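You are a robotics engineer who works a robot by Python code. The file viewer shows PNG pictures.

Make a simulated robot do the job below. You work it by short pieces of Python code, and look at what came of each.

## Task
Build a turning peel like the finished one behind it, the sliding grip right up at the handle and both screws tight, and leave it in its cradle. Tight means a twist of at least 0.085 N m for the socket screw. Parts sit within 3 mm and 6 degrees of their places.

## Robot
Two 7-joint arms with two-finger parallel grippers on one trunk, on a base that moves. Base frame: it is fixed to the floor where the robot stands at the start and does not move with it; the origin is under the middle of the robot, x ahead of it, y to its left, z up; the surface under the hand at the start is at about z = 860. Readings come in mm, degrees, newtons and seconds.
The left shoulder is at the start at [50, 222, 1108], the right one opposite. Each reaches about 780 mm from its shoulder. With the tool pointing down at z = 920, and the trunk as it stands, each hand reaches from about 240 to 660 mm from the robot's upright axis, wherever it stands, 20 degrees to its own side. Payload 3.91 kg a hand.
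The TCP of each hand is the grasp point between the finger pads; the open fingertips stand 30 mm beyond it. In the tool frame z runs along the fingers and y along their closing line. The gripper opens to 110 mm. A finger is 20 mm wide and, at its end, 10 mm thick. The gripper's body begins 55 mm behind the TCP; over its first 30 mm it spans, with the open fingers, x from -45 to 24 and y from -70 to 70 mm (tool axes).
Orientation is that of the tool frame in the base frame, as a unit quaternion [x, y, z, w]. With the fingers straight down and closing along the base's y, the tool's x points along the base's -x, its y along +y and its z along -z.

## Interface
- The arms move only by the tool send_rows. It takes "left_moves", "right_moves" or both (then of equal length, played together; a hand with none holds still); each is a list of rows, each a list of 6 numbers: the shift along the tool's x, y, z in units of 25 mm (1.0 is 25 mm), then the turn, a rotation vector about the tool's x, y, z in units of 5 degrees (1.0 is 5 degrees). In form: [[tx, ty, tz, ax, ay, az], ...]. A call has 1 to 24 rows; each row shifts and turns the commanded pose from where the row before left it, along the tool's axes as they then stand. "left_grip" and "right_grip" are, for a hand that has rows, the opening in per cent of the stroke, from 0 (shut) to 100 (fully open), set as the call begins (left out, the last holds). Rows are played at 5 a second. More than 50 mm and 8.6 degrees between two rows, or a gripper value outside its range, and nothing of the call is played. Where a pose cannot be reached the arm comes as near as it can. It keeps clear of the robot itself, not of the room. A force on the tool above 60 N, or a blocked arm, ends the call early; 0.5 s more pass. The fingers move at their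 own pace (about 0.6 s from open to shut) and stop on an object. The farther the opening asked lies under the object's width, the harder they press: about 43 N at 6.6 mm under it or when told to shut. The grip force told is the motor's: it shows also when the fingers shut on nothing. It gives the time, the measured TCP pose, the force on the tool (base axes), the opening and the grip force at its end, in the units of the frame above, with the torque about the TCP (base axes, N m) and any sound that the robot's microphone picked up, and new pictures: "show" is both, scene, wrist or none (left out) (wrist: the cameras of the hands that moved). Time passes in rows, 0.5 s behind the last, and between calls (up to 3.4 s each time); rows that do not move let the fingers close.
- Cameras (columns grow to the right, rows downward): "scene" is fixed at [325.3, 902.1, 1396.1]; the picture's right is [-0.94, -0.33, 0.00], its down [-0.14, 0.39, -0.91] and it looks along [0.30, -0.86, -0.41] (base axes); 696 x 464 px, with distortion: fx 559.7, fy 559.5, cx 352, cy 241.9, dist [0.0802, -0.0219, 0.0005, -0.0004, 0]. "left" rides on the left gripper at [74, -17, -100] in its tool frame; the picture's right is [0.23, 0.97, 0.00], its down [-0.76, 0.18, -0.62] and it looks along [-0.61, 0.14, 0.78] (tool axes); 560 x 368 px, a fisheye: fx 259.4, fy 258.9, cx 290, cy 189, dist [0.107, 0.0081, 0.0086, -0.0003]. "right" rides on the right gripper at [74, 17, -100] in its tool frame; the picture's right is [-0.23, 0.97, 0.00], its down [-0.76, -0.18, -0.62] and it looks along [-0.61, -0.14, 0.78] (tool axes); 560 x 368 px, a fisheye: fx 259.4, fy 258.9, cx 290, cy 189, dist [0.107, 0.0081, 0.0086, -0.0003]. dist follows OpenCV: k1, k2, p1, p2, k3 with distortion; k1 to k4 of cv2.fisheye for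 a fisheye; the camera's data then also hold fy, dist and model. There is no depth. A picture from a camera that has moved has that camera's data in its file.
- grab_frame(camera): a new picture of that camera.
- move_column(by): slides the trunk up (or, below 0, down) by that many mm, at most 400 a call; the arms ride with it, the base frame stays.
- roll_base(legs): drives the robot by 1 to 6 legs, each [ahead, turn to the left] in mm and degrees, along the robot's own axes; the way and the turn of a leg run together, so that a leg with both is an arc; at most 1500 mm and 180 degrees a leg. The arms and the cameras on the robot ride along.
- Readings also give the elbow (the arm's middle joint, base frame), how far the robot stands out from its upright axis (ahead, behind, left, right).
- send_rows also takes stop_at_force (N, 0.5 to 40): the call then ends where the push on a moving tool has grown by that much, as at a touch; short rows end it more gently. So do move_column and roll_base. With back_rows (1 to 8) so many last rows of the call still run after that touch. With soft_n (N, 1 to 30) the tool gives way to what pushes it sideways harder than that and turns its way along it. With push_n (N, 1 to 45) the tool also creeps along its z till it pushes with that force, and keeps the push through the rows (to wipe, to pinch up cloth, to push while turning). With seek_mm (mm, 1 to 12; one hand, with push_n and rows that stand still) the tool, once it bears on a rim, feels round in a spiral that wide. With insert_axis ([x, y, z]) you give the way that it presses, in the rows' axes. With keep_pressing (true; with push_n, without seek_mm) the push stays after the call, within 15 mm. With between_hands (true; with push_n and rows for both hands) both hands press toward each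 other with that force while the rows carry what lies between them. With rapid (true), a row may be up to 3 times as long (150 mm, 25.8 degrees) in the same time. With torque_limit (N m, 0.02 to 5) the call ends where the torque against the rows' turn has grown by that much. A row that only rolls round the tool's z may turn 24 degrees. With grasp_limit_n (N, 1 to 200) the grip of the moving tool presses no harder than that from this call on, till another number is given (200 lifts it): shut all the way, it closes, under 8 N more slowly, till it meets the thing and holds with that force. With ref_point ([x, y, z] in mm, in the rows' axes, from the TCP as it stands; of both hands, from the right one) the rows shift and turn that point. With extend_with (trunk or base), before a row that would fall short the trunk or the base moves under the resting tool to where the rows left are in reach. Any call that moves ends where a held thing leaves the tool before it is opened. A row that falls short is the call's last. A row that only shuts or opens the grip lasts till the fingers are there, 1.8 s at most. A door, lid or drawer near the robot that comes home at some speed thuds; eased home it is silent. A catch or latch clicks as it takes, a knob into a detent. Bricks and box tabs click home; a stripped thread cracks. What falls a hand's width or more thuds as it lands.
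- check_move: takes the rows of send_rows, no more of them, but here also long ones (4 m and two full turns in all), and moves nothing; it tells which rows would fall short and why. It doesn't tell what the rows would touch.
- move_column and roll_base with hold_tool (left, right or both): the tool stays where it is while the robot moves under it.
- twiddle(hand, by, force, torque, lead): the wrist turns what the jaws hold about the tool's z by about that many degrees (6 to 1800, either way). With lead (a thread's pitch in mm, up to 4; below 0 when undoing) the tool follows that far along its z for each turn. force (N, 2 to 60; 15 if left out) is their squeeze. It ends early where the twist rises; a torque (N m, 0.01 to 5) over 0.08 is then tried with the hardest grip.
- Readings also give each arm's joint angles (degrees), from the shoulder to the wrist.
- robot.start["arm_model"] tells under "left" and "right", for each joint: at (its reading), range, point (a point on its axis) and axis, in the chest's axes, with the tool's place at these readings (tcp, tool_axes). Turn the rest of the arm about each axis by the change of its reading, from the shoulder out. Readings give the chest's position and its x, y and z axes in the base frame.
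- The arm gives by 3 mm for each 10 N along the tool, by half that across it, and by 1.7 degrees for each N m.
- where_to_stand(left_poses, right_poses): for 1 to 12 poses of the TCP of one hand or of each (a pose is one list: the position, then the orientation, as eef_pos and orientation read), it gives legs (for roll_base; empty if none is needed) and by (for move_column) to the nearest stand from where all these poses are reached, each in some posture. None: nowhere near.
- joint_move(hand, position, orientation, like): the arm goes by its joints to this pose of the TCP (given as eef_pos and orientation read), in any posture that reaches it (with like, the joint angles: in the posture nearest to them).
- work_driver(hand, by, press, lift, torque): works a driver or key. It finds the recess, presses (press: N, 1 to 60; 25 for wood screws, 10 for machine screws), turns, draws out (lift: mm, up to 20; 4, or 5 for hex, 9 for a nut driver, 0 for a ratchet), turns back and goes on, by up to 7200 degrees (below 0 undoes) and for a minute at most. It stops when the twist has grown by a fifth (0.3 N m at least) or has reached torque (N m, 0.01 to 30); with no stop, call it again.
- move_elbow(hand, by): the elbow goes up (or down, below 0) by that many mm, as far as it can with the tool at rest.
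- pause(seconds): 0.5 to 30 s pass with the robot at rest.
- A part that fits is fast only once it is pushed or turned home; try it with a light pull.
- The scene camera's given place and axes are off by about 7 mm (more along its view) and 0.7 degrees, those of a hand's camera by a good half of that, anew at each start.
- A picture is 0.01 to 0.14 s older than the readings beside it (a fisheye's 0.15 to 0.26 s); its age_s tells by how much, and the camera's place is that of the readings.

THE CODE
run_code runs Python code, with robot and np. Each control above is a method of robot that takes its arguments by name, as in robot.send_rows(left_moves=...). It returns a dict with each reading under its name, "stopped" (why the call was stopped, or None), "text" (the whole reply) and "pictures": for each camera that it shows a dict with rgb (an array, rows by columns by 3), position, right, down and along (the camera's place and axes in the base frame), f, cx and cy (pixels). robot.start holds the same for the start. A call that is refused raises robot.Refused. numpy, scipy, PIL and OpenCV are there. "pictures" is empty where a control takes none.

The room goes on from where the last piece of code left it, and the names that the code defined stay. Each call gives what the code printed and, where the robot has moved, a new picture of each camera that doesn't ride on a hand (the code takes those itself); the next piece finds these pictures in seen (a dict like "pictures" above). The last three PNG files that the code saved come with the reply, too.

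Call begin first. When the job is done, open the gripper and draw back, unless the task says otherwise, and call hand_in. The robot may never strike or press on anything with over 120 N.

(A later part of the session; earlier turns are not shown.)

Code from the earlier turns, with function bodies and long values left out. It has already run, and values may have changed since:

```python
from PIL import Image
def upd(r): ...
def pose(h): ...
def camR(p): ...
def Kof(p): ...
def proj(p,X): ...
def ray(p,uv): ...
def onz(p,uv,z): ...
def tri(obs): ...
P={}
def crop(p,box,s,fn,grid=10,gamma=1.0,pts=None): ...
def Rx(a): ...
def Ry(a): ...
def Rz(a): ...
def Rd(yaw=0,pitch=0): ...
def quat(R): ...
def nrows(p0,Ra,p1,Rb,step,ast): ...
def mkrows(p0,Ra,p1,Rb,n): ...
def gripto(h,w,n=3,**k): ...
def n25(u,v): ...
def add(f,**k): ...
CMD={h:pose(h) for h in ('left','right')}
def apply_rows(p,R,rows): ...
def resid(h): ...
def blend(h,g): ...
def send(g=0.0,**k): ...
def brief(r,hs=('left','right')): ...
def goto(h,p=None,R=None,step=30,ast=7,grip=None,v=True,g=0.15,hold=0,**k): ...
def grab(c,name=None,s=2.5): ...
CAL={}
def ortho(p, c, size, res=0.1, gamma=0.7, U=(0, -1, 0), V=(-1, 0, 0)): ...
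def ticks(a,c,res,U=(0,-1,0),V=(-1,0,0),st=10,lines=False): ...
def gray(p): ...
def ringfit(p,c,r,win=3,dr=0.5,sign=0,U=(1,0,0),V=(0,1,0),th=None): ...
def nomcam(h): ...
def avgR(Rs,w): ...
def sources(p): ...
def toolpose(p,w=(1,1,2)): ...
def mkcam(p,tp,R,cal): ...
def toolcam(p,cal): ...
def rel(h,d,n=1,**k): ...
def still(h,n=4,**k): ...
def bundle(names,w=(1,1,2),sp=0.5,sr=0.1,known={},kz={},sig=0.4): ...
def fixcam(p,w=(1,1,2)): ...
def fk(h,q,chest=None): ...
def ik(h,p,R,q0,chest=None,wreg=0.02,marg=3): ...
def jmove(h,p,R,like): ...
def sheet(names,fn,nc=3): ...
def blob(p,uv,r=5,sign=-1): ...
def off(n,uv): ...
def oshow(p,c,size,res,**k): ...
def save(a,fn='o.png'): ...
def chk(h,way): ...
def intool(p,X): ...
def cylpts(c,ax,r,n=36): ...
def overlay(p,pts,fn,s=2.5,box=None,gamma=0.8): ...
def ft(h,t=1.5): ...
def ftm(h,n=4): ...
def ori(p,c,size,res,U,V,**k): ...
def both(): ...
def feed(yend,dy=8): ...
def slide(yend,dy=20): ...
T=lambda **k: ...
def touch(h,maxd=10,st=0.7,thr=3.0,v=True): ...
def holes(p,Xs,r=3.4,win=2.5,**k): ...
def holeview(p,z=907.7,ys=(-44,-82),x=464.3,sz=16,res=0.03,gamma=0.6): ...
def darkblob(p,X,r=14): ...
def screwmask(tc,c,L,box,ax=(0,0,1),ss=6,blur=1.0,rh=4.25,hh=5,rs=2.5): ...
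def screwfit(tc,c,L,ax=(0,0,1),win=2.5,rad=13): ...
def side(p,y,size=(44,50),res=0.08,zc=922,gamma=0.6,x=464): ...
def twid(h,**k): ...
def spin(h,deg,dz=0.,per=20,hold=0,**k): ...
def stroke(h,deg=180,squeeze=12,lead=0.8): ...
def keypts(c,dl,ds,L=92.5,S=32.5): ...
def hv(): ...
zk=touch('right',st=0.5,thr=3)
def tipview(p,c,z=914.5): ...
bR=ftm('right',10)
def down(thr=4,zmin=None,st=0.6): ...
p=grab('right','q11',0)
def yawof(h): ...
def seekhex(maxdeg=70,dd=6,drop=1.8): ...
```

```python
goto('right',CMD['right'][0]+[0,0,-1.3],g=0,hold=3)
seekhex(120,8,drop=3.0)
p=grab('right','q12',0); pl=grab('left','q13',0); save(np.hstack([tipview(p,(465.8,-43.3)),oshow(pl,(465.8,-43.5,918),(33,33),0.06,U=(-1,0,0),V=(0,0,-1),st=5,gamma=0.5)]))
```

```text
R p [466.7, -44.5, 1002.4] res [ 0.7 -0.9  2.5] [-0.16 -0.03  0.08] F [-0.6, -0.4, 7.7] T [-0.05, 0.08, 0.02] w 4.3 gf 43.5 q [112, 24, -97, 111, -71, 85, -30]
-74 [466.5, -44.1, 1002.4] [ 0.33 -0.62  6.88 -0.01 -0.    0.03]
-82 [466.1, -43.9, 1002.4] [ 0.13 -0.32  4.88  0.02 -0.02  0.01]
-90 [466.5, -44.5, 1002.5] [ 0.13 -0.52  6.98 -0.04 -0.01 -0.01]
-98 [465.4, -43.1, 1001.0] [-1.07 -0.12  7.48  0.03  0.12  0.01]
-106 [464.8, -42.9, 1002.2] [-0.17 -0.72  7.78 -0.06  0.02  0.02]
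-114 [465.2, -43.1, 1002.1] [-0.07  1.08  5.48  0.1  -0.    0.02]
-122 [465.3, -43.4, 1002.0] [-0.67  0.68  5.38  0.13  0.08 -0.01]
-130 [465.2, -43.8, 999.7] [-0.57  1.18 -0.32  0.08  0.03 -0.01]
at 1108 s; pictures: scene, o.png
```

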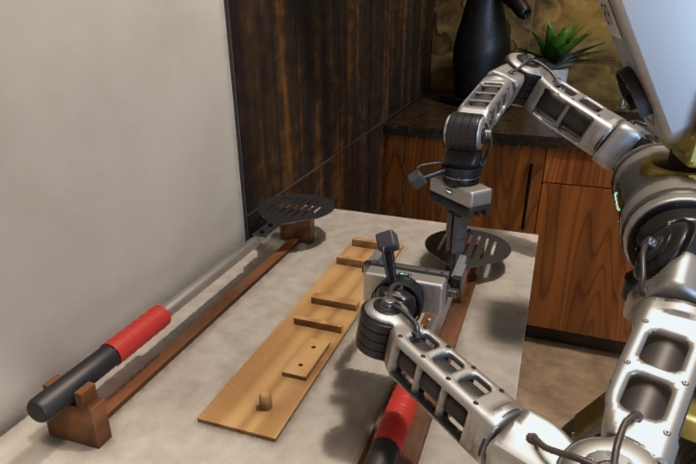

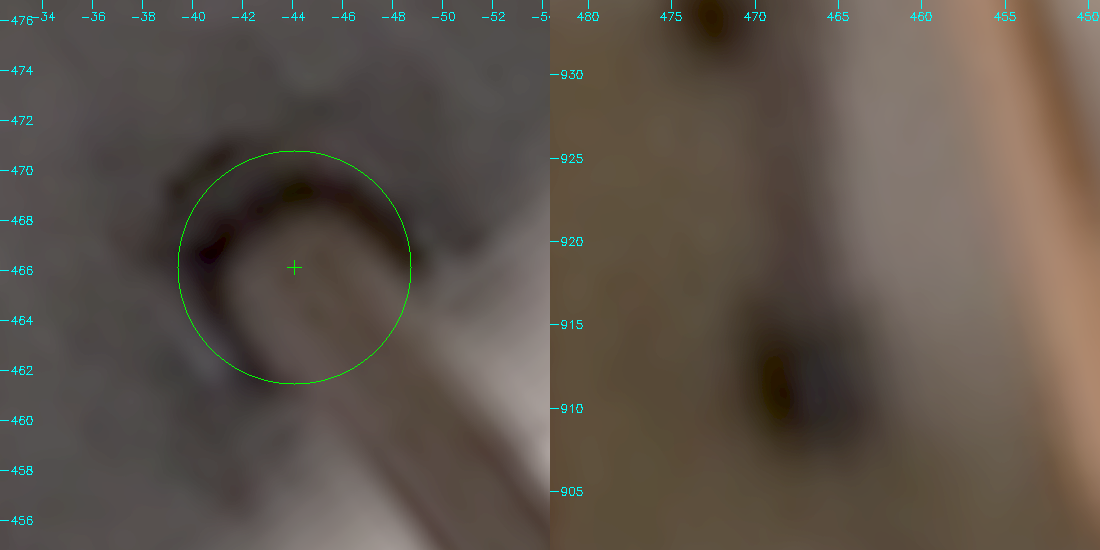

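```python
down(thr=4,zmin=0.2)
def tighten(maxdeg,target=0.13,dd=4):
    tot=0
    while tot<maxdeg:
        r=spin('right',dd,0.8*dd/360,per=2,hold=3); tot+=dd; f=np.r_[r['right_force'],r['right_ft_torque']]-bR; T=f[5]
        if T>0.045: T=(T+(ftm('right',5)-bR)[5]*5)/6; dd=min(dd,1.5)
        print(round(yawof('right'),1),r['right_eef_pos'],f[:5],'Tz %.3f'%T,[l for l in r['text'].split('\n') if 'sound' in l.lower() or 'heard' in l.lower()] or '')
        if T>target or r['stopped'] or r['right_joint angles'][6]>165 or np.abs(f[:2]).max()>8: break
    return T
tighten(125)
```

```text
2.5 [465.2, -43.9, 998.7] [-1.07  1.98  0.58  0.14  0.06  0.03]
1.9 [465.3, -44.0, 998.7] [-0.97  1.28  2.08  0.17  0.04  0.03]
1.3 [465.3, -44.1, 998.7] [-0.07  1.88  1.88  0.2   0.08 -0.  ]
0.7 [465.3, -43.8, 998.7] [-0.17  0.68  2.78  0.11  0.05 -0.01]
0.1 [465.3, -44.1, 998.6] [0.13 1.98 4.98 0.19 0.08 0.02]
-134.0 [466.6, -44.6, 998.7] [-0.37  1.58  4.08  0.2   0.07] Tz 0.044 
-135.5 [466.4, -44.6, 998.7] [-0.57  0.98  5.38  0.15  0.07] Tz 0.042 
-137.0 [466.4, -44.7, 998.7] [-0.87  0.08  5.38  0.07  0.02] Tz 0.047 
-138.5 [466.3, -44.8, 998.7] [-0.47  1.38  5.48  0.04  0.07] Tz 0.057 
-140.0 [466.4, -44.5, 998.7] [-0.37  0.88  3.28  0.06  0.04] Tz 0.052 
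-141.5 [465.5, -44.0, 999.1] [ 0.43  0.18  4.68  0.04 -0.06] Tz 0.049 
-143.0 [465.9, -44.0, 999.0] [ 0.13  1.18  3.98  0.12 -0.01] Tz 0.037 
-144.5 [465.8, -44.1, 999.0] [0.13 0.48 5.78 0.05 0.03] Tz 0.037 
-146.0 [465.6, -44.1, 999.0] [-0.97  0.68  4.48  0.    0.05] Tz 0.065 
-147.5 [465.6, -44.2, 999.0] [-1.37  0.48  5.68  0.05  0.04] Tz 0.037 
-149.0 [465.9, -44.3, 999.0] [-1.07  0.28  3.98  0.05  0.02] Tz 0.034 
-150.5 [465.9, -44.4, 999.0] [-0.47  0.28  4.48  0.05  0.04] Tz 0.045 
-152.0 [465.8, -44.4, 999.0] [-1.37  1.68  4.48  0.06  0.04] Tz 0.059 
-153.5 [466.2, -43.6, 999.2] [-0.07  0.68  4.48  0.12 -0.02] Tz 0.057 
-155.0 [466.0, -43.7, 999.2] [-0.67  0.38  4.88  0.01  0.02] Tz 0.070 
-156.5 [465.9, -44.7, 999.5] [ 0.33  1.68  4.88  0.05 -0.03] Tz 0.070 
-158.0 [466.0, -44.7, 999.5] [ 1.23  1.98  4.18  0.08 -0.11] Tz 0.080 
-159.5 [466.0, -44.7, 999.5] [ 1.23 -0.32  5.28  0.08 -0.03] Tz 0.069 
-161.0 [465.7, -44.4, 999.5] [-0.07 -0.42  5.48  0.    0.04] Tz 0.100 
-162.5 [465.5, -44.2, 999.5] [ 0.23 -1.32  6.18 -0.05 -0.  ] Tz 0.109 
-164.0 [465.3, -43.7, 997.9] [ 0.13 -0.82  4.68  0.07  0.11] Tz 0.130
at 1181 s; pictures: scene
```

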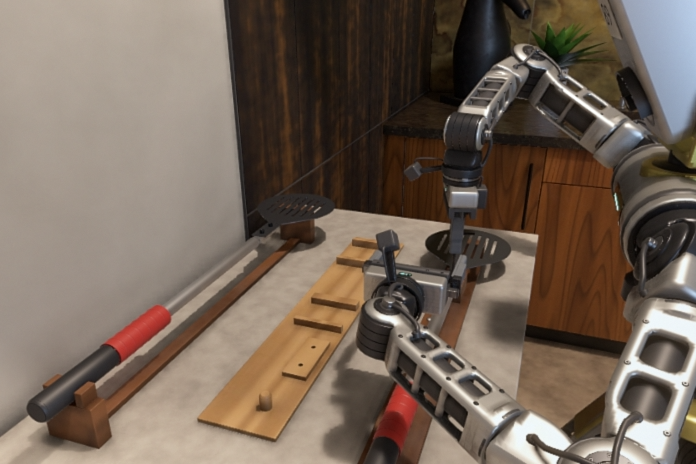

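```python
print((ftm('right',12)-bR).round(3).tolist())
for i in range(8):
    r=spin('right',1.0,per=1,hold=2); f=ftm('right',10)-bR; print(round(yawof('right'),1),f.round(3).tolist(),r['stopped'])
    if f[5]>0.155: break
print(r['text'])
```

```text
[-0.07, -0.078, 5.13, 0.023, 0.027, 0.116]
-165.0 [0.01, 0.04, 5.27, 0.054, 0.031, 0.115] None
-166.0 [-0.31, -0.11, 4.79, 0.063, 0.019, 0.124] None
-167.0 [-0.54, -0.07, 7.04, 0.027, 0.047, 0.075] None
-168.0 [-0.14, 0.37, 5.09, 0.047, 0.046, 0.103] None
-169.0 [-2.25, 1.27, 5.15, 0.103, 0.138, 0.093] None
-170.0 [-1.63, 0.27, 5.18, 0.035, 0.106, 0.094] None
-171.0 [-0.56, 0.59, 5.27, 0.063, 0.023, 0.116] None
-172.0 [-1.59, 0.02, 5.29, 0.047, 0.112, 0.083] None
time_s: 1228.6
left_eef_pos: [488.2, 149.4, 1030.5]
left_orientation: [0.498, -0.5, 0.503, 0.499]
left_force: [0.3, 0.5, -0.2]
left_mean force: [0.4, -0.3, -0.01]
left_ft_torque: [-0.02, 0.01, -0.01]
left_grip_width: 109.8
left_grip_force: 0.0
left_joint angles: [29.4, 65.2, -32.8, 112.9, -25.1, 55.5, -81.4]
left_elbow: [241.3, 487.6, 998.5]
right_eef_pos: [466.2, -44.1, 997.9]
right_orientation: [0.997, 0.072, 0.001, 0.0]
right_force: [-3.4, 0.2, 4.5]
right_mean force: [-0.1, -0.25, 5.3]
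right_ft_torque: [0.03, 0.18, 0.19]
right_grip_width: 4.4
right_grip_force: 43.4
right_joint angles: [122.9, 22.0, -109.5, 111.4, -63.2, 74.6, 72.1]
right_elbow: [401.8, -318.0, 1255.8]
right joints allow a turn about the tool's z of: [130.0, -250.0]
trunk travel left (down, up): [-350.0, 132.0]
robot x, y, heading: [108.6, -0.2, -0.0]
stands out: [457.0, 293.0, 560.0, 379.0]
chest position: [109.2, -0.1, 1108.9]
chest axes: [[1.0, -0.0025, 0.0004], [0.0025, 1.0, 0.0], [-0.0004, 0.0, 1.0]]
at 1234 s; pictures: scene
```

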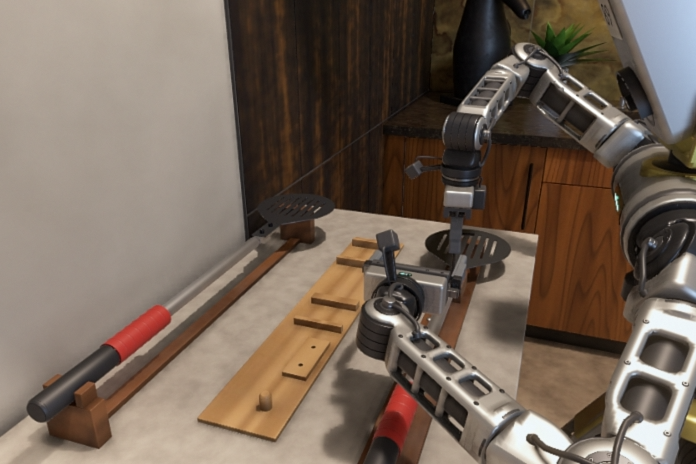

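```python
def ftn(h,n=10):
    a=np.array([np.r_[ft(h,0.5)] for i in range(n)]); return a.mean(0),a.std(0)
p=grab('right','q14',0); a=overlay(toolcam(p,CAL['right']),keypts((0,0,-4),(0,0,1),(-1,0,0)),None,5,(230,70,350,230),0.6)
for i in range(8):
    r=spin('right',3.0,0.007,per=1.5,hold=1); T0=r['right_ft_torque'][2]; f,s=ftn('right',8); f=f-bR; print(round(yawof('right'),1),T0,f.round(3).tolist(),s[5].round(3),r['right_grip_width'],r['right_eef_pos'],r['stopped'])
    if f[5]>0.16: break
p=grab('right','q15',0); b=overlay(toolcam(p,CAL['right']),keypts((0,0,-4),(0,0,1),(-1,0,0)),None,5,(230,70,350,230),0.6); save(np.hstack([a,b]))
```

```text
-175.0 0.2 [-0.283, 0.068, 5.055, 0.064, 0.031, 0.102] 0.016 4.7 [466.3, -44.3, 997.9] None
-178.0 0.21 [-0.495, -0.308, 7.392, 0.034, 0.056, 0.138] 0.018 4.5 [466.1, -44.4, 997.9] None
179.0 0.21 [-0.257, 0.355, 5.155, 0.024, 0.032, 0.141] 0.014 4.5 [466.2, -44.4, 997.9] None
176.0 0.15 [-0.37, 0.492, 5.055, 0.046, 0.031, 0.131] 0.017 4.5 [466.1, -44.6, 997.9] None
173.0 0.24 [-1.67, 0.068, 5.655, 0.031, 0.119, 0.15] 0.019 4.5 [466.3, -44.6, 997.9] None
170.0 0.22 [-0.408, -0.658, 5.58, 0.024, 0.019, 0.183] 0.026 4.5 [465.9, -44.0, 997.9] None
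at 1262 s; pictures: scene, o.png
```

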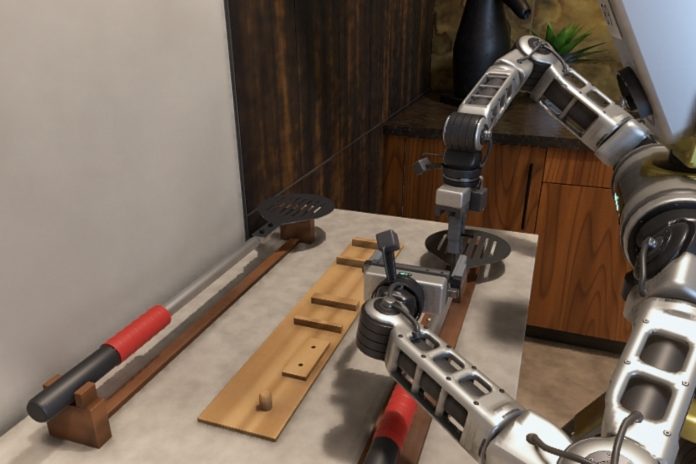

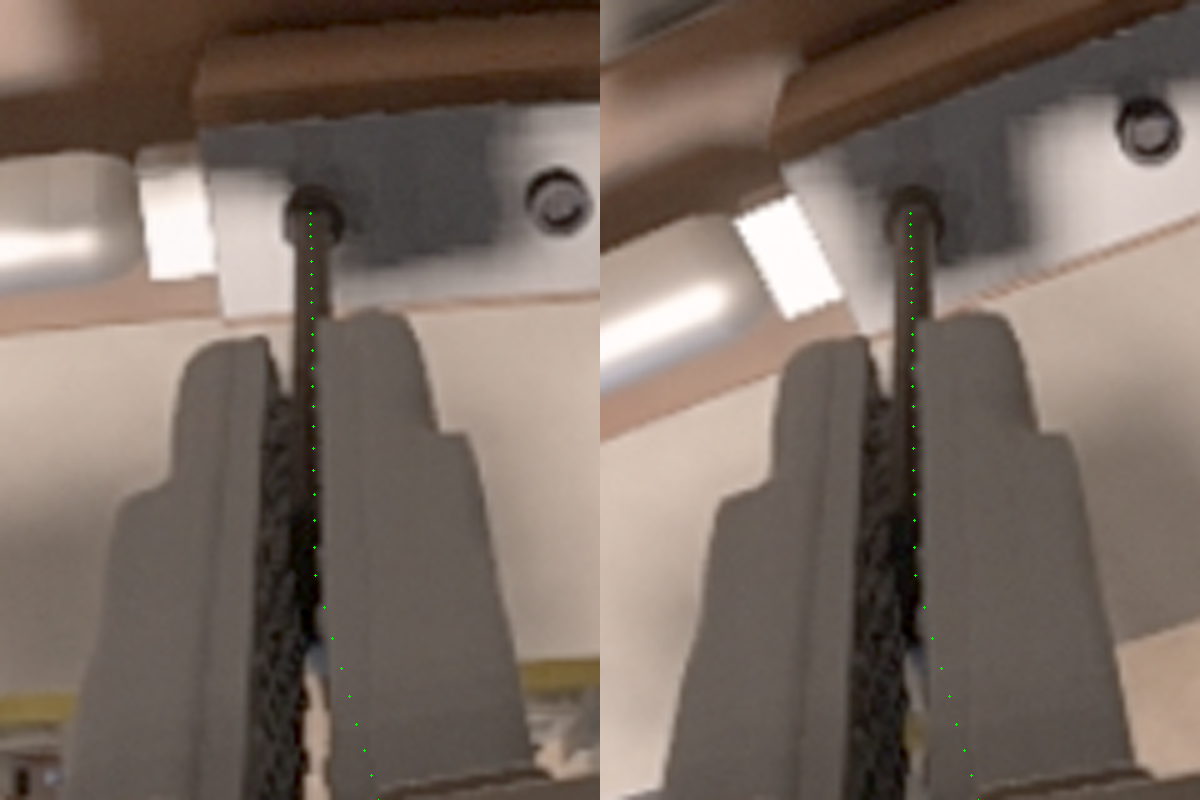

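```python
import inspect
print(ftm('right',6)-bR, yawof('right'))
for i in range(5):
    r=spin('right',-1.5,per=1.5,hold=3)
    f=ftm('right',6)-bR
    print(round(yawof('right'),1),r['right_eef_pos'],f)
    if f[5]<0.015: break
```

```text
[-0.65 -0.49  5.25  0.02  0.03  0.17] 169.99999999999997
171.5 [466.1, -44.5, 997.8] [-0.74 -0.37  5.25  0.    0.03  0.05]
173.0 [465.9, -44.3, 997.8] [-0.19 -1.3   5.36 -0.06 -0.    0.02]
174.5 [466.0, -43.9, 997.8] [ 0.2  -0.7   5.58 -0.05 -0.01  0.01]
at 1277 s; pictures: scene
```

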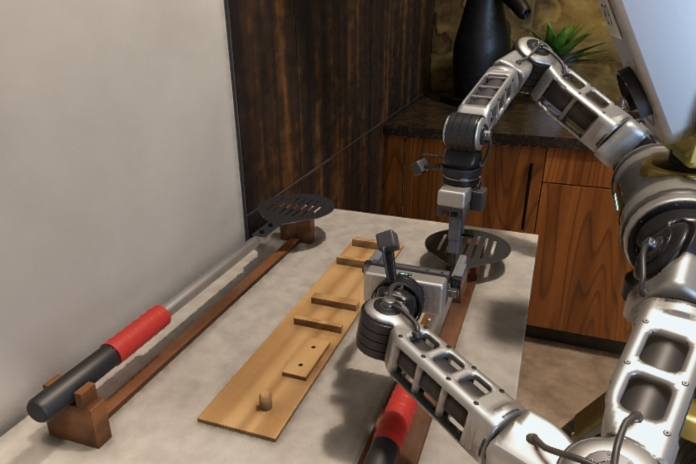

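```python
for i in range(12):
    r=goto('right',CMD['right'][0]+[0,0,1.0],hold=3,g=0,v=False); f=np.r_[r['right_force'],r['right_ft_torque']]-bR
    print((CMD['right'][0][2]-zk).round(1),r['right_eef_pos'],f, r['stopped'])
    if f[2]<-5 or r['stopped']: break
p=grab('right','r_out',2)
save(tipview(p,(465.8,-43.5)),'tv.png')
```

```text
1.0 [466.1, -44.3, 997.9] [-0.17 -0.12  2.48 -0.01  0.01  0.06] None
2.0 [465.9, -43.9, 997.9] [ 1.13 -1.82 -0.32 -0.11 -0.08  0.02] None
3.0 [465.3, -45.0, 998.8] [ 0.93 -1.82  0.18 -0.13 -0.04  0.03] None
4.0 [466.2, -44.6, 1001.0] [-0.67 -0.92  0.18 -0.03  0.01  0.03] None
5.0 [466.0, -43.5, 1002.7] [ 0.33 -1.32 -0.12 -0.03  0.02  0.01] None
6.0 [466.1, -43.6, 1002.7] [-0.17 -0.32  0.78  0.01 -0.04  0.02] None
7.0 [465.3, -42.9, 1002.9] [-0.87  0.08 -0.22 -0.03 -0.    0.01] None
8.0 [465.7, -44.6, 1003.9] [-0.17 -0.52  0.68  0.02  0.02 -0.  ] None
9.0 [466.0, -43.6, 1004.8] [ 0.23  0.18 -0.52  0.02 -0.   -0.  ] None
10.0 [465.2, -43.9, 1006.5] [ 0.33 -1.02  0.48  0.01 -0.01  0.01] None
11.0 [465.8, -44.5, 1008.5] [-0.37 -0.32 -0.02  0.01 -0.01 -0.01] None
12.0 [466.3, -44.3, 1009.0] [-0.77 -0.12 -0.02  0.02 -0.01 -0.  ] None
at 1288 s; pictures: scene, r_out.png, tv.png
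```

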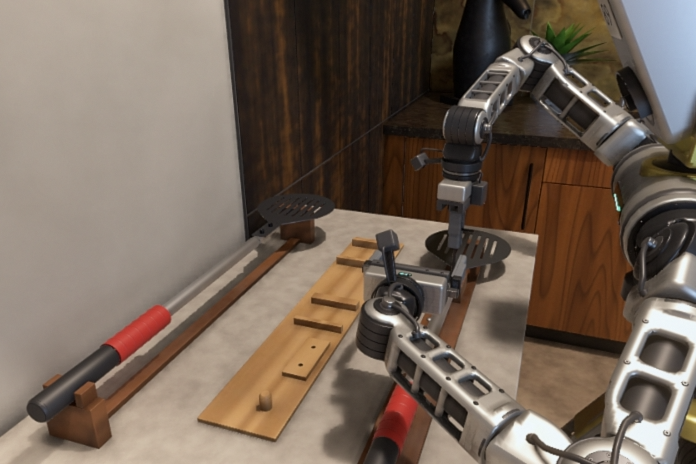

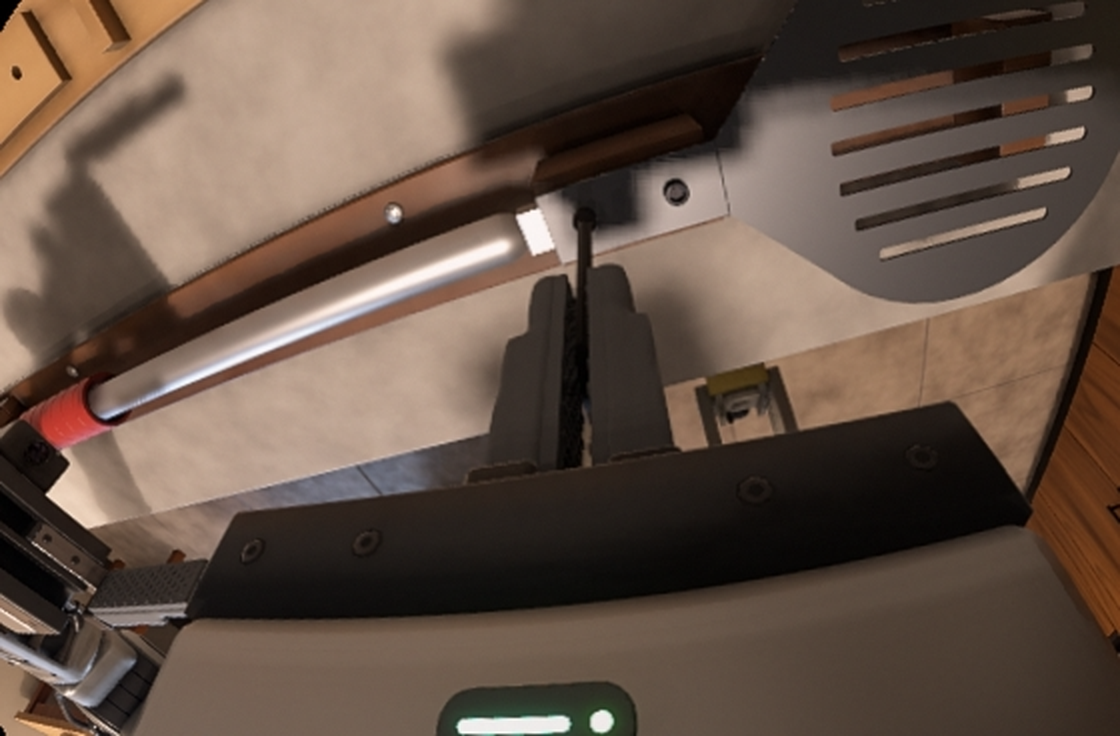

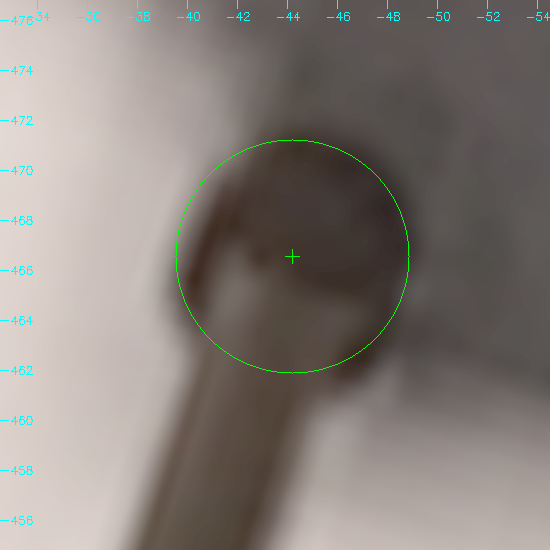

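```python
goto('right',[465.8,-43.6,zk+16],hold=1)
goto('right',[465.7,-81.4,zk+16],step=15,hold=3)
ims=[]
p=grab('right','A180',0); ims.append(tipview(p,(465.7,-81.4)))
goto('right',R=Rd(-90),ast=8,hold=3)
p=grab('right','A90',0); ims.append(tipview(p,(465.7,-81.4)))
r=goto('right',R=Rd(0),ast=8,hold=3)
p=grab('right','A0',2); ims.append(tipview(p,(465.7,-81.4)))
save(np.hstack(ims),'tv.png'); print(r['right_joint angles'])
```

```text
R p [466.4, -43.1, 1012.1] res [ 0.5  0.4 -0.6] [-0.2  -0.19 -0.2 ] F [-0.1, 0.8, -0.7] T [0.03, 0.03, 0.04] w 4.5 gf 43.0 q [126, 21, -111, 110, -60, 74, 84]
R p [465.7, -81.5, 1010.2] res [ 0.  -0.1 -2.2] [-0.17 -0.06 -0.17] F [0.1, 0.4, 0.3] T [0.03, 0.0, 0.0] w 4.5 gf 43.2 q [127, 29, -112, 115, -62, 75, 82]
R p [466.2, -81.0, 1012.9] res [0.4 0.4 0.4] [ 0.07 -0.07 -0.14] F [0.2, 0.7, 0.1] T [-0.01, -0.01, 0.0] w 4.5 gf 43.3 q [116, 32, -100, 115, -68, 85, -10]
R p [467.0, -81.9, 1013.9] res [ 1.  -0.5  1.2] [ 0.29  0.1  -0.39] F [0.3, -0.1, 1.1] T [-0.01, 0.02, 0.02] w 4.5 gf 43.1 q [107, 32, -90, 115, -73, 92, -97]
[107.2, 32.4, -90.3, 114.6, -72.9, 91.8, -97.3]
at 1296 s; pictures: scene, A0.png, tv.png
```

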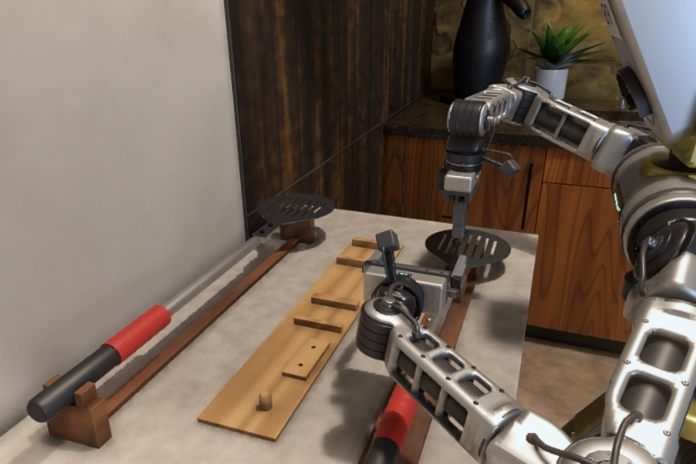

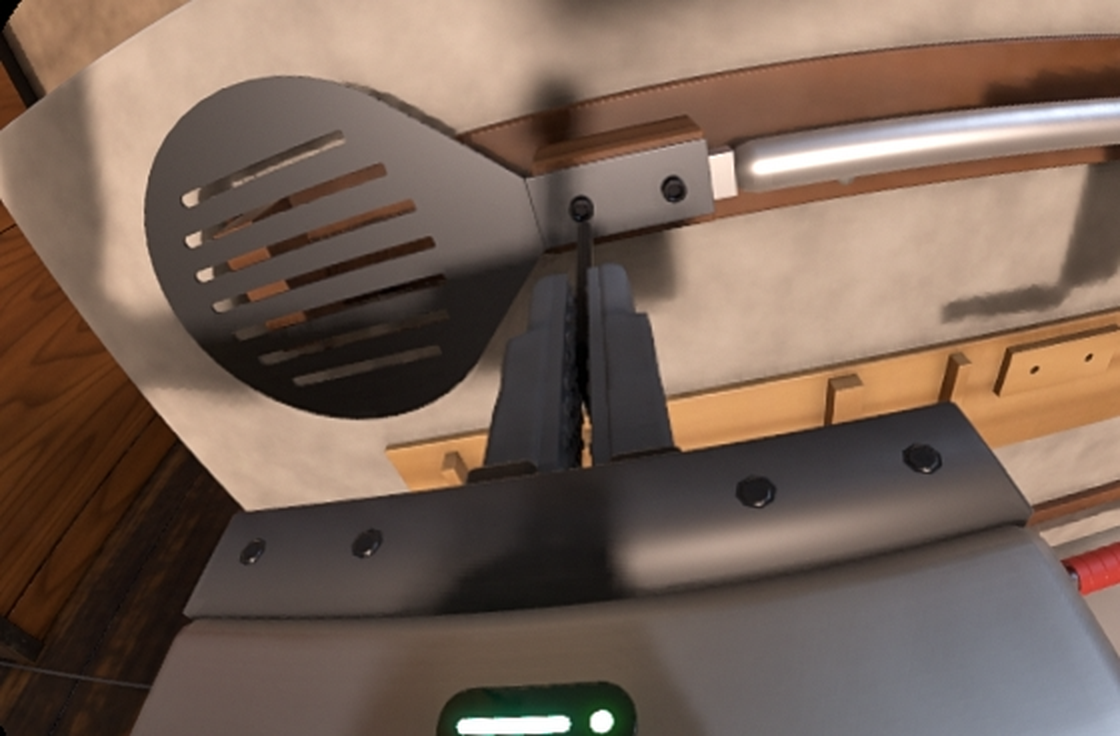

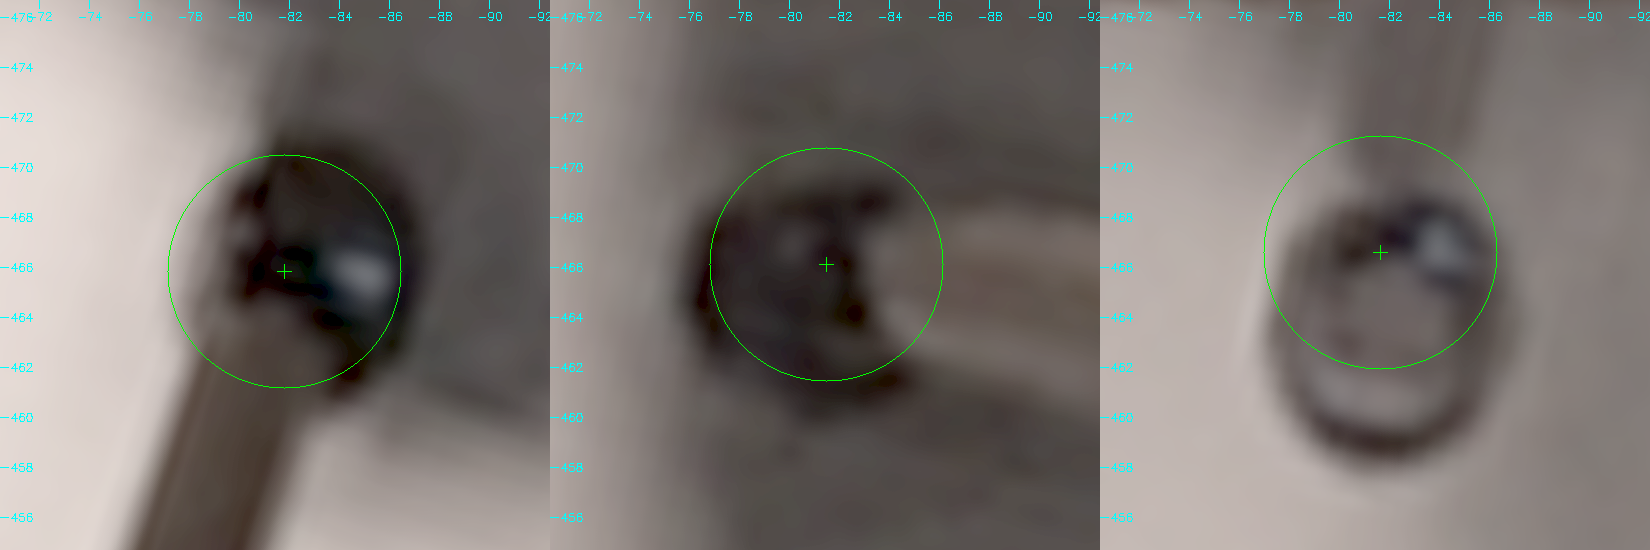

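```python
goto('right',[465.6,-81.8,zk+9],step=5,hold=3)
ims=[]
p=grab('right','A0',0); ims.append(tipview(p,(465.7,-81.4)))
goto('right',R=Rd(-90),ast=8,hold=4)
p=grab('right','A90',0); ims.append(tipview(p,(465.7,-81.4)))
r=goto('right',R=Rd(0),ast=8,hold=4)
p=grab('right','A0b',0); ims.append(tipview(p,(465.7,-81.4)))
save(np.hstack(ims),'tv.png'); print(r['right_joint angles'])
a=[np.array(Image.fromarray((255*(P[n]['rgb'][85:135,265:315]/255.)**0.5).astype('uint8')).resize((550,550),Image.BICUBIC)) for n in ('A0','A90','A0b')]
save(np.hstack(a),'raw.png')
```

```text
R p [464.2, -82.4, 1005.0] res [-1.2 -0.5 -0.7] [ 0.25  0.08 -0.33] F [0.1, -0.1, 0.7] T [0.02, -0.01, 0.01] w 4.5 gf 43.0 q [108, 32, -92, 115, -73, 90, -97]
R p [464.1, -82.5, 1005.4] res [-1.1 -0.5 -0.3] [ 0.14 -0.   -0.21] F [-0.1, 0.5, 0.4] T [-0.01, -0.02, 0.0] w 4.5 gf 42.6 q [115, 32, -100, 115, -69, 84, -9]
R p [464.6, -82.1, 1004.8] res [-0.5 -0.1 -0.7] [-0.1  -0.1  -0.19] F [-0.2, -0.8, 0.4] T [-0.01, -0.02, 0.02] w 4.5 gf 43.0 q [107, 32, -91, 115, -74, 91, -97]
[107.0, 32.2, -91.2, 115.2, -73.7, 91.1, -97.0]
at 1303 s; pictures: scene, tv.png, raw.png
```

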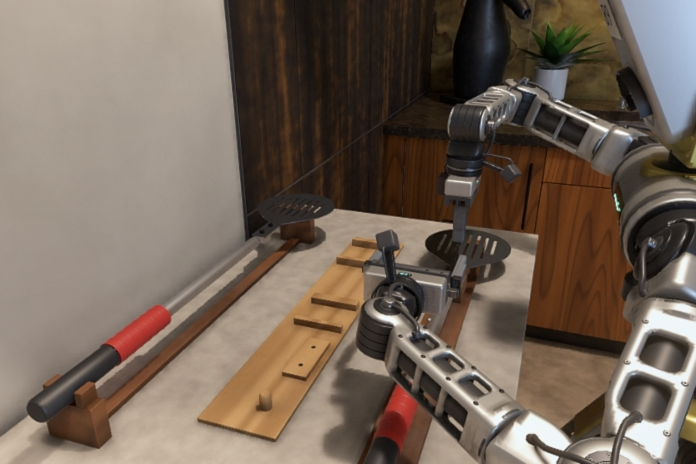

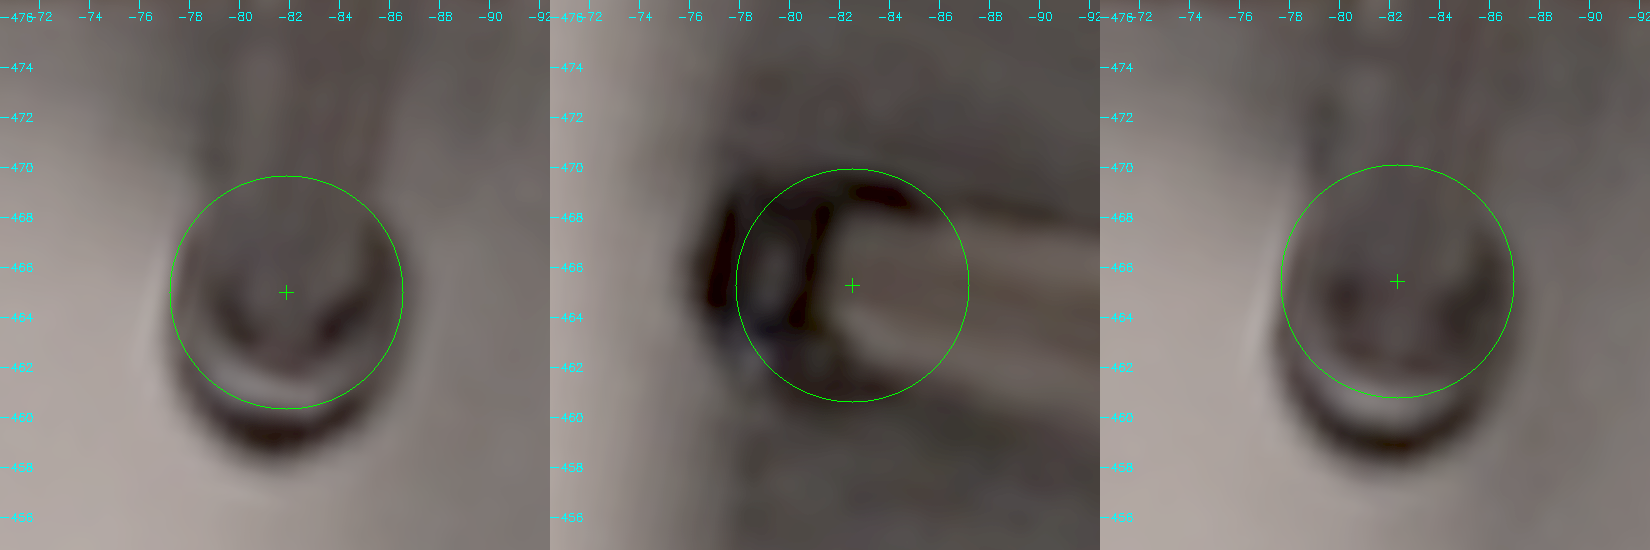

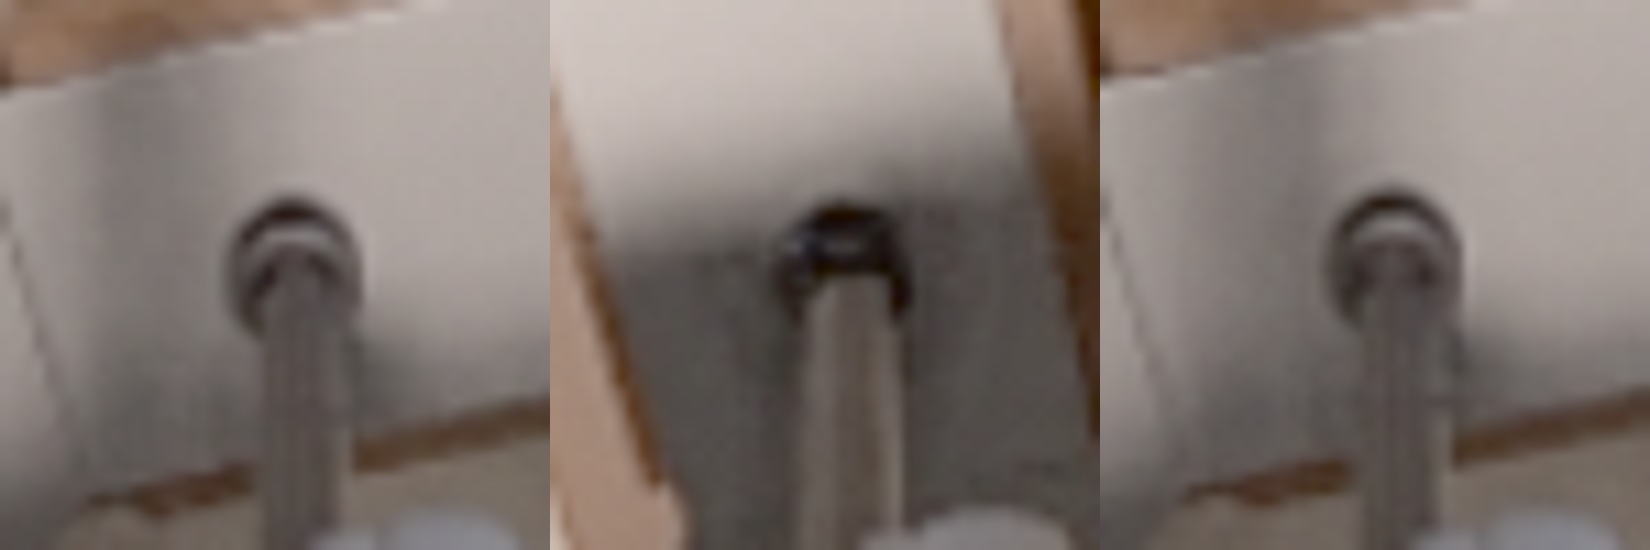

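```python
bR=ftm('right',10); print(bR, CMD['right'][0])
goto('right',[465.4,-81.8,zk+8],step=5,hold=3,g=0)
down(thr=5,zmin=0.5)
p=grab('right','A0',0); save(tipview(p,(465.7,-81.4)),'tv.png')
```

```text
[ 0.01  0.05 -0.11  0.    0.   -0.01] [ 465.11  -82.   1005.54]
R p [464.6, -82.1, 1004.8] res [-0.8 -0.3 -0. ] [-0.1  -0.1  -0.19] F [0.2, 0.1, 0.8] T [0.0, 0.02, 0.01] w 4.5 gf 42.5 q [107, 32, -91, 115, -74, 91, -97]
7.4 [465.4, -82.9, 1004.3] [ 0.59  1.05  0.61 -0.01 -0.05 -0.  ]
6.8 [464.6, -80.7, 1005.3] [-0.11  0.15 -0.89  0.02 -0.01  0.02]
6.2 [465.3, -82.5, 1002.7] [-0.81 -0.65  0.11  0.02 -0.01  0.02]
5.6 [465.3, -82.5, 1002.7] [ 0.09 -0.35 -0.39 -0.02 -0.   -0.  ]
5.0 [465.9, -81.9, 1003.7] [ 0.09  0.05 -0.69  0.03 -0.01  0.01]
4.4 [465.9, -81.9, 1003.3] [ 0.79  0.45  2.21 -0.   -0.    0.01]
3.8 [465.7, -81.3, 1001.0] [ 0.49  0.05  1.31 -0.03 -0.   -0.03]
3.2 [466.2, -81.1, 1001.2] [-2.01 -1.35  0.81 -0.02  0.1  -0.01]
2.6 [465.5, -82.3, 1002.5] [-2.31 -0.25  3.41 -0.08  0.15  0.01]
2.0 [465.0, -82.4, 1002.0] [-0.91 -0.45  3.71 -0.07  0.11  0.03]
1.4 [464.5, -81.7, 1001.9] [-0.31 -1.05  7.11 -0.08  0.08  0.03]
at 1322 s; pictures: scene, tv.png
```

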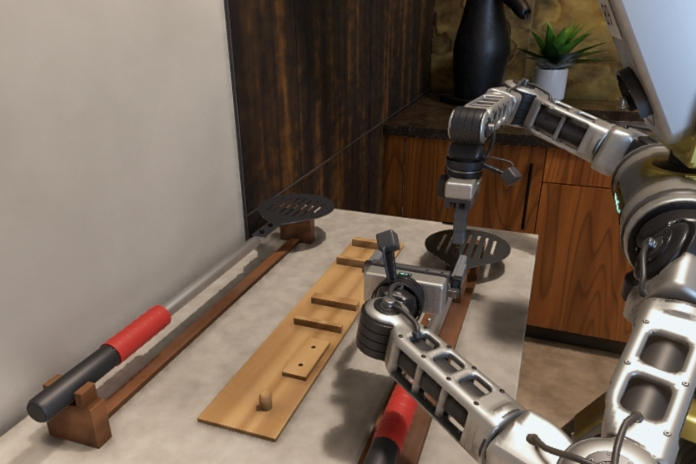

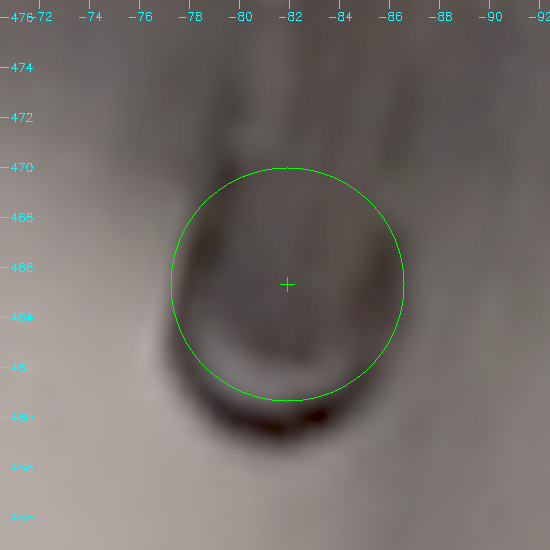

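```python
print(seekhex(maxdeg=90,dd=6,drop=2.5))
```

```text
-6 [464.8, -82.1, 1001.8] [-2.91 -0.05  7.61 -0.01  0.26 -0.02]
-12 [464.1, -82.8, 998.8] [-0.71 -0.15  1.11  0.02 -0.01  0.02]
True
at 1324 s; pictures: scene
```

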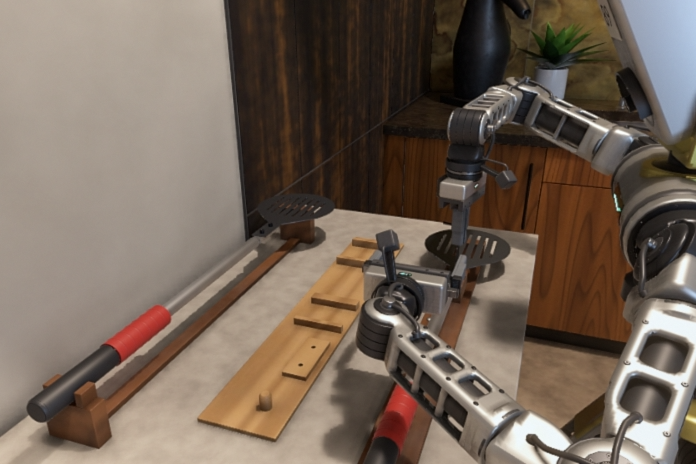

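```python
down(thr=4,zmin=-0.8,st=0.5)
print(ftm('right',6)-bR)
T=tighten(80,target=0.12,dd=4)
```

```text
0.9 [464.0, -82.9, 998.8] [ 1.09 -0.15  2.21  0.02 -0.03 -0.04]
0.4 [463.9, -82.4, 998.8] [ 0.29 -1.65  3.41 -0.11 -0.05 -0.01]
-0.1 [463.9, -82.4, 998.8] [ 0.19 -2.35  2.01 -0.14  0.01  0.02]
-0.6 [463.9, -82.6, 998.8] [ 0.49 -0.35  3.91 -0.04 -0.    0.01]
-1.1 [464.5, -82.4, 998.5] [ 0.29  0.05  4.61  0.01 -0.09  0.02]
[ 0.91  0.3   4.59 -0.02 -0.08  0.02]
-16.0 [464.5, -82.6, 998.5] [-0.91  0.85  4.51  0.06  0.03] Tz -0.000 
-20.0 [464.2, -82.2, 998.5] [0.19 0.45 4.71 0.04 0.02] Tz -0.010 
-24.0 [464.6, -82.6, 998.5] [-0.51  0.95  4.41  0.03  0.07] Tz 0.032 
-25.5 [464.6, -82.5, 998.5] [ 0.19 -0.95  7.11 -0.09  0.03] Tz 0.047 
-27.0 [464.8, -82.2, 998.4] [ 0.59  0.05  8.31 -0.07  0.03] Tz 0.068 
-28.5 [464.8, -82.5, 998.5] [1.39 0.55 5.91 0.01 0.05] Tz 0.060 
-30.0 [464.7, -82.5, 998.4] [ 1.09 -0.55  7.41 -0.06  0.01] Tz 0.063 
-31.5 [464.8, -81.9, 998.2] [-0.91 -1.95  8.11 -0.11  0.1 ] Tz 0.070 
-33.0 [465.0, -81.9, 998.2] [-1.41 -1.55  7.91 -0.09  0.09] Tz 0.090 
-34.5 [464.9, -81.9, 998.2] [ 0.59 -0.15  8.31 -0.08 -0.  ] Tz 0.088 
-36.0 [464.8, -82.0, 998.2] [ 0.39 -0.55  8.51 -0.09 -0.  ] Tz 0.088 
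-37.5 [464.7, -81.8, 998.2] [ 0.99 -0.35  5.31 -0.06 -0.01] Tz 0.105 
-39.0 [464.9, -81.6, 998.2] [-1.01 -1.85  5.61 -0.07  0.07] Tz 0.072 
-40.5 [464.9, -81.5, 998.2] [-0.31 -1.25  4.41 -0.07 -0.01] Tz 0.117 
-42.0 [464.8, -81.8, 998.2] [-1.11  0.75  5.91  0.02  0.05] Tz 0.127
at 1380 s; pictures: scene
```

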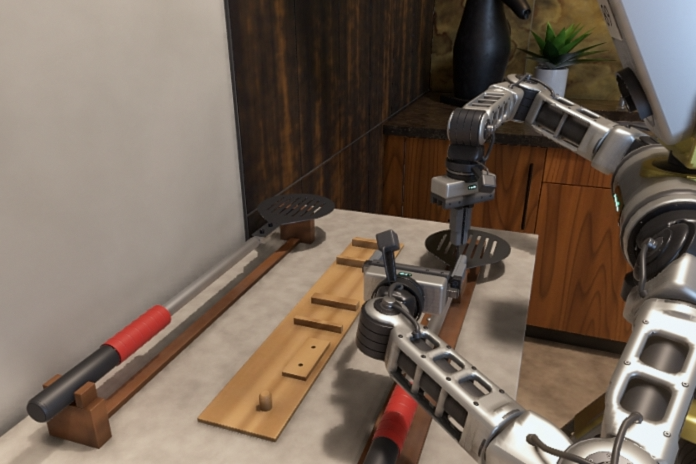

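```python
T=tighten(30,target=0.16,dd=1.5)
print(ftn('right',12)[0]-bR)
```

```text
-43.5 [464.9, -82.0, 998.2] [-1.11  0.35  5.01  0.02  0.04] Tz 0.065 
-45.0 [464.9, -82.3, 998.2] [0.39 0.35 4.71 0.02 0.04] Tz 0.122 
-46.5 [464.7, -81.9, 998.2] [ 0.29 -0.85  4.41 -0.06 -0.01] Tz 0.105 
-48.0 [464.8, -82.1, 998.2] [-0.41  1.65  4.81  0.01  0.08] Tz 0.120 
-49.5 [464.8, -81.9, 998.2] [-0.11 -1.35  7.61 -0.09  0.05] Tz 0.127 
-51.0 [465.1, -81.7, 998.2] [-0.51 -0.65  5.01 -0.1   0.13] Tz 0.120 
-52.5 [465.1, -82.0, 998.2] [-0.31 -1.45  5.51 -0.09 -0.01] Tz 0.120 
-54.0 [465.1, -82.1, 998.2] [-0.31  1.35  5.51  0.03  0.04] Tz 0.103 
-55.5 [465.0, -82.0, 998.2] [-0.31 -0.05  5.21 -0.09  0.01] Tz 0.110 
-57.0 [465.1, -82.2, 998.2] [-0.91  1.35  4.51 -0.03  0.06] Tz 0.110 
-58.5 [464.8, -82.2, 998.2] [-0.61  0.35  5.11 -0.    0.06] Tz 0.128 
-60.0 [464.9, -82.4, 998.2] [-0.01  0.55  6.81 -0.    0.07] Tz 0.117 
-61.5 [464.7, -81.9, 998.2] [-0.01 -0.65  5.01 -0.04  0.05] Tz 0.148 
-63.0 [464.7, -81.8, 998.2] [-0.01 -1.55  7.51 -0.12  0.08] Tz 0.150 
-64.5 [464.7, -81.9, 998.2] [-1.61 -0.35  6.11  0.01  0.1 ] Tz 0.155 
-66.0 [464.8, -82.1, 998.2] [-0.81  0.45  6.11  0.01  0.11] Tz 0.168 
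[-0.57  0.19  6.86  0.    0.09  0.13]
at 1441 s; pictures: scene
```

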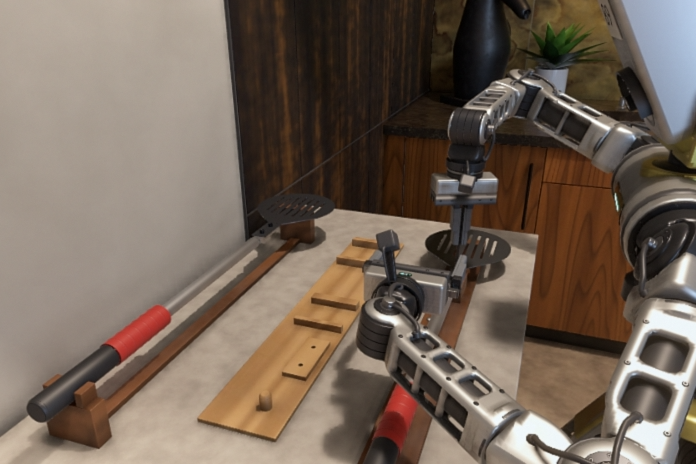

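```python
T=tighten(12,target=0.175,dd=1.5)
print(ftn('right',12)[0]-bR)
```

```text
-67.5 [465.2, -82.3, 998.2] [-1.31  0.75  5.81 -0.03  0.18] Tz 0.120 
-69.0 [465.0, -82.2, 998.2] [-0.01  0.45  4.31  0.01  0.05] Tz 0.180 
[-0.44  0.92  4.63  0.    0.06  0.15]
at 1454 s; pictures: scene
```

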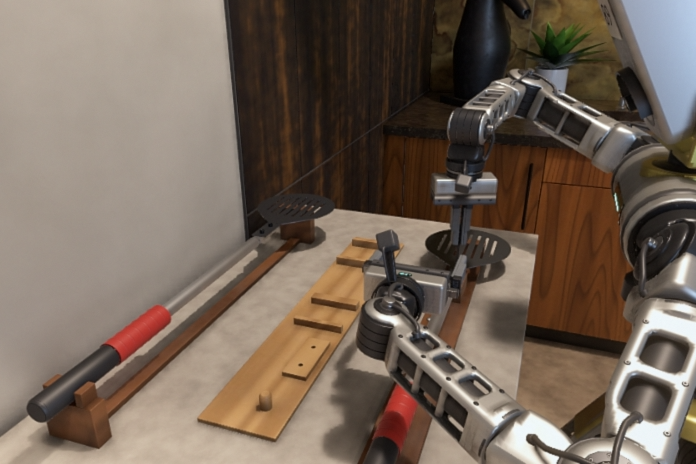

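```python
for i in range(5):
    r=spin('right',-1.5,per=1.5,hold=3)
    f=ftm('right',6)-bR
    print(round(yawof('right'),1),r['right_eef_pos'],f)
    if f[5]<0.02: break
for i in range(13):
    r=goto('right',CMD['right'][0]+[0,0,1.0],hold=3,g=0,v=False); f=np.r_[r['right_force'],r['right_ft_torque']]-bR
    print((CMD['right'][0][2]-zk).round(1),r['right_eef_pos'],f, r['stopped'])
    if f[2]<-5 or r['stopped']: break
p=grab('right','r_out',2)
```

```text
-67.5 [465.0, -82.1, 998.2] [-0.23 -0.42  4.78 -0.05  0.01  0.06]
-66.0 [465.1, -82.4, 998.2] [-0.98  0.6   6.86  0.03  0.05  0.03]
-64.5 [465.1, -82.2, 998.6] [-0.36 -0.6   7.26 -0.04  0.04  0.01]
-0.2 [465.2, -82.4, 998.6] [-0.11  0.05  4.31  0.06  0.01 -0.01] None
0.8 [464.6, -82.4, 998.6] [ 1.19  0.25  2.71  0.02 -0.14 -0.01] None
1.8 [464.8, -82.3, 998.6] [ 0.39 -0.95  0.41 -0.01 -0.05  0.03] None
2.8 [463.8, -82.2, 1000.3] [-0.81 -0.25  0.21  0.03  0.02 -0.  ] None
3.8 [465.7, -82.2, 1000.8] [-0.41  1.25  0.31  0.16  0.05 -0.  ] None
4.8 [464.0, -82.9, 1001.8] [ 0.89 -1.35 -0.19  0.03  0.04  0.01] None
5.8 [465.4, -82.7, 1003.1] [ 0.49 -1.55  0.41 -0.05 -0.    0.04] None
6.8 [464.9, -82.4, 1004.3] [ 0.69  0.15 -0.79 -0.01 -0.    0.03] None
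7.8 [466.2, -81.9, 1005.5] [-0.41 -0.35 -0.19 -0.02  0.02  0.01] None
8.8 [464.5, -82.7, 1006.1] [-0.11 -0.35  1.31  0.04  0.02  0.03] None
9.8 [465.4, -83.2, 1007.4] [ 0.29 -0.35 -0.19 -0.01 -0.02  0.04] None
10.8 [466.0, -82.2, 1009.3] [ 0.99  0.45  0.81  0.01 -0.01 -0.  ] None
11.8 [463.8, -82.4, 1010.0] [ 0.29 -0.45  0.81  0.02 -0.01 -0.02] None
at 1477 s; pictures: scene, r_out.png
```

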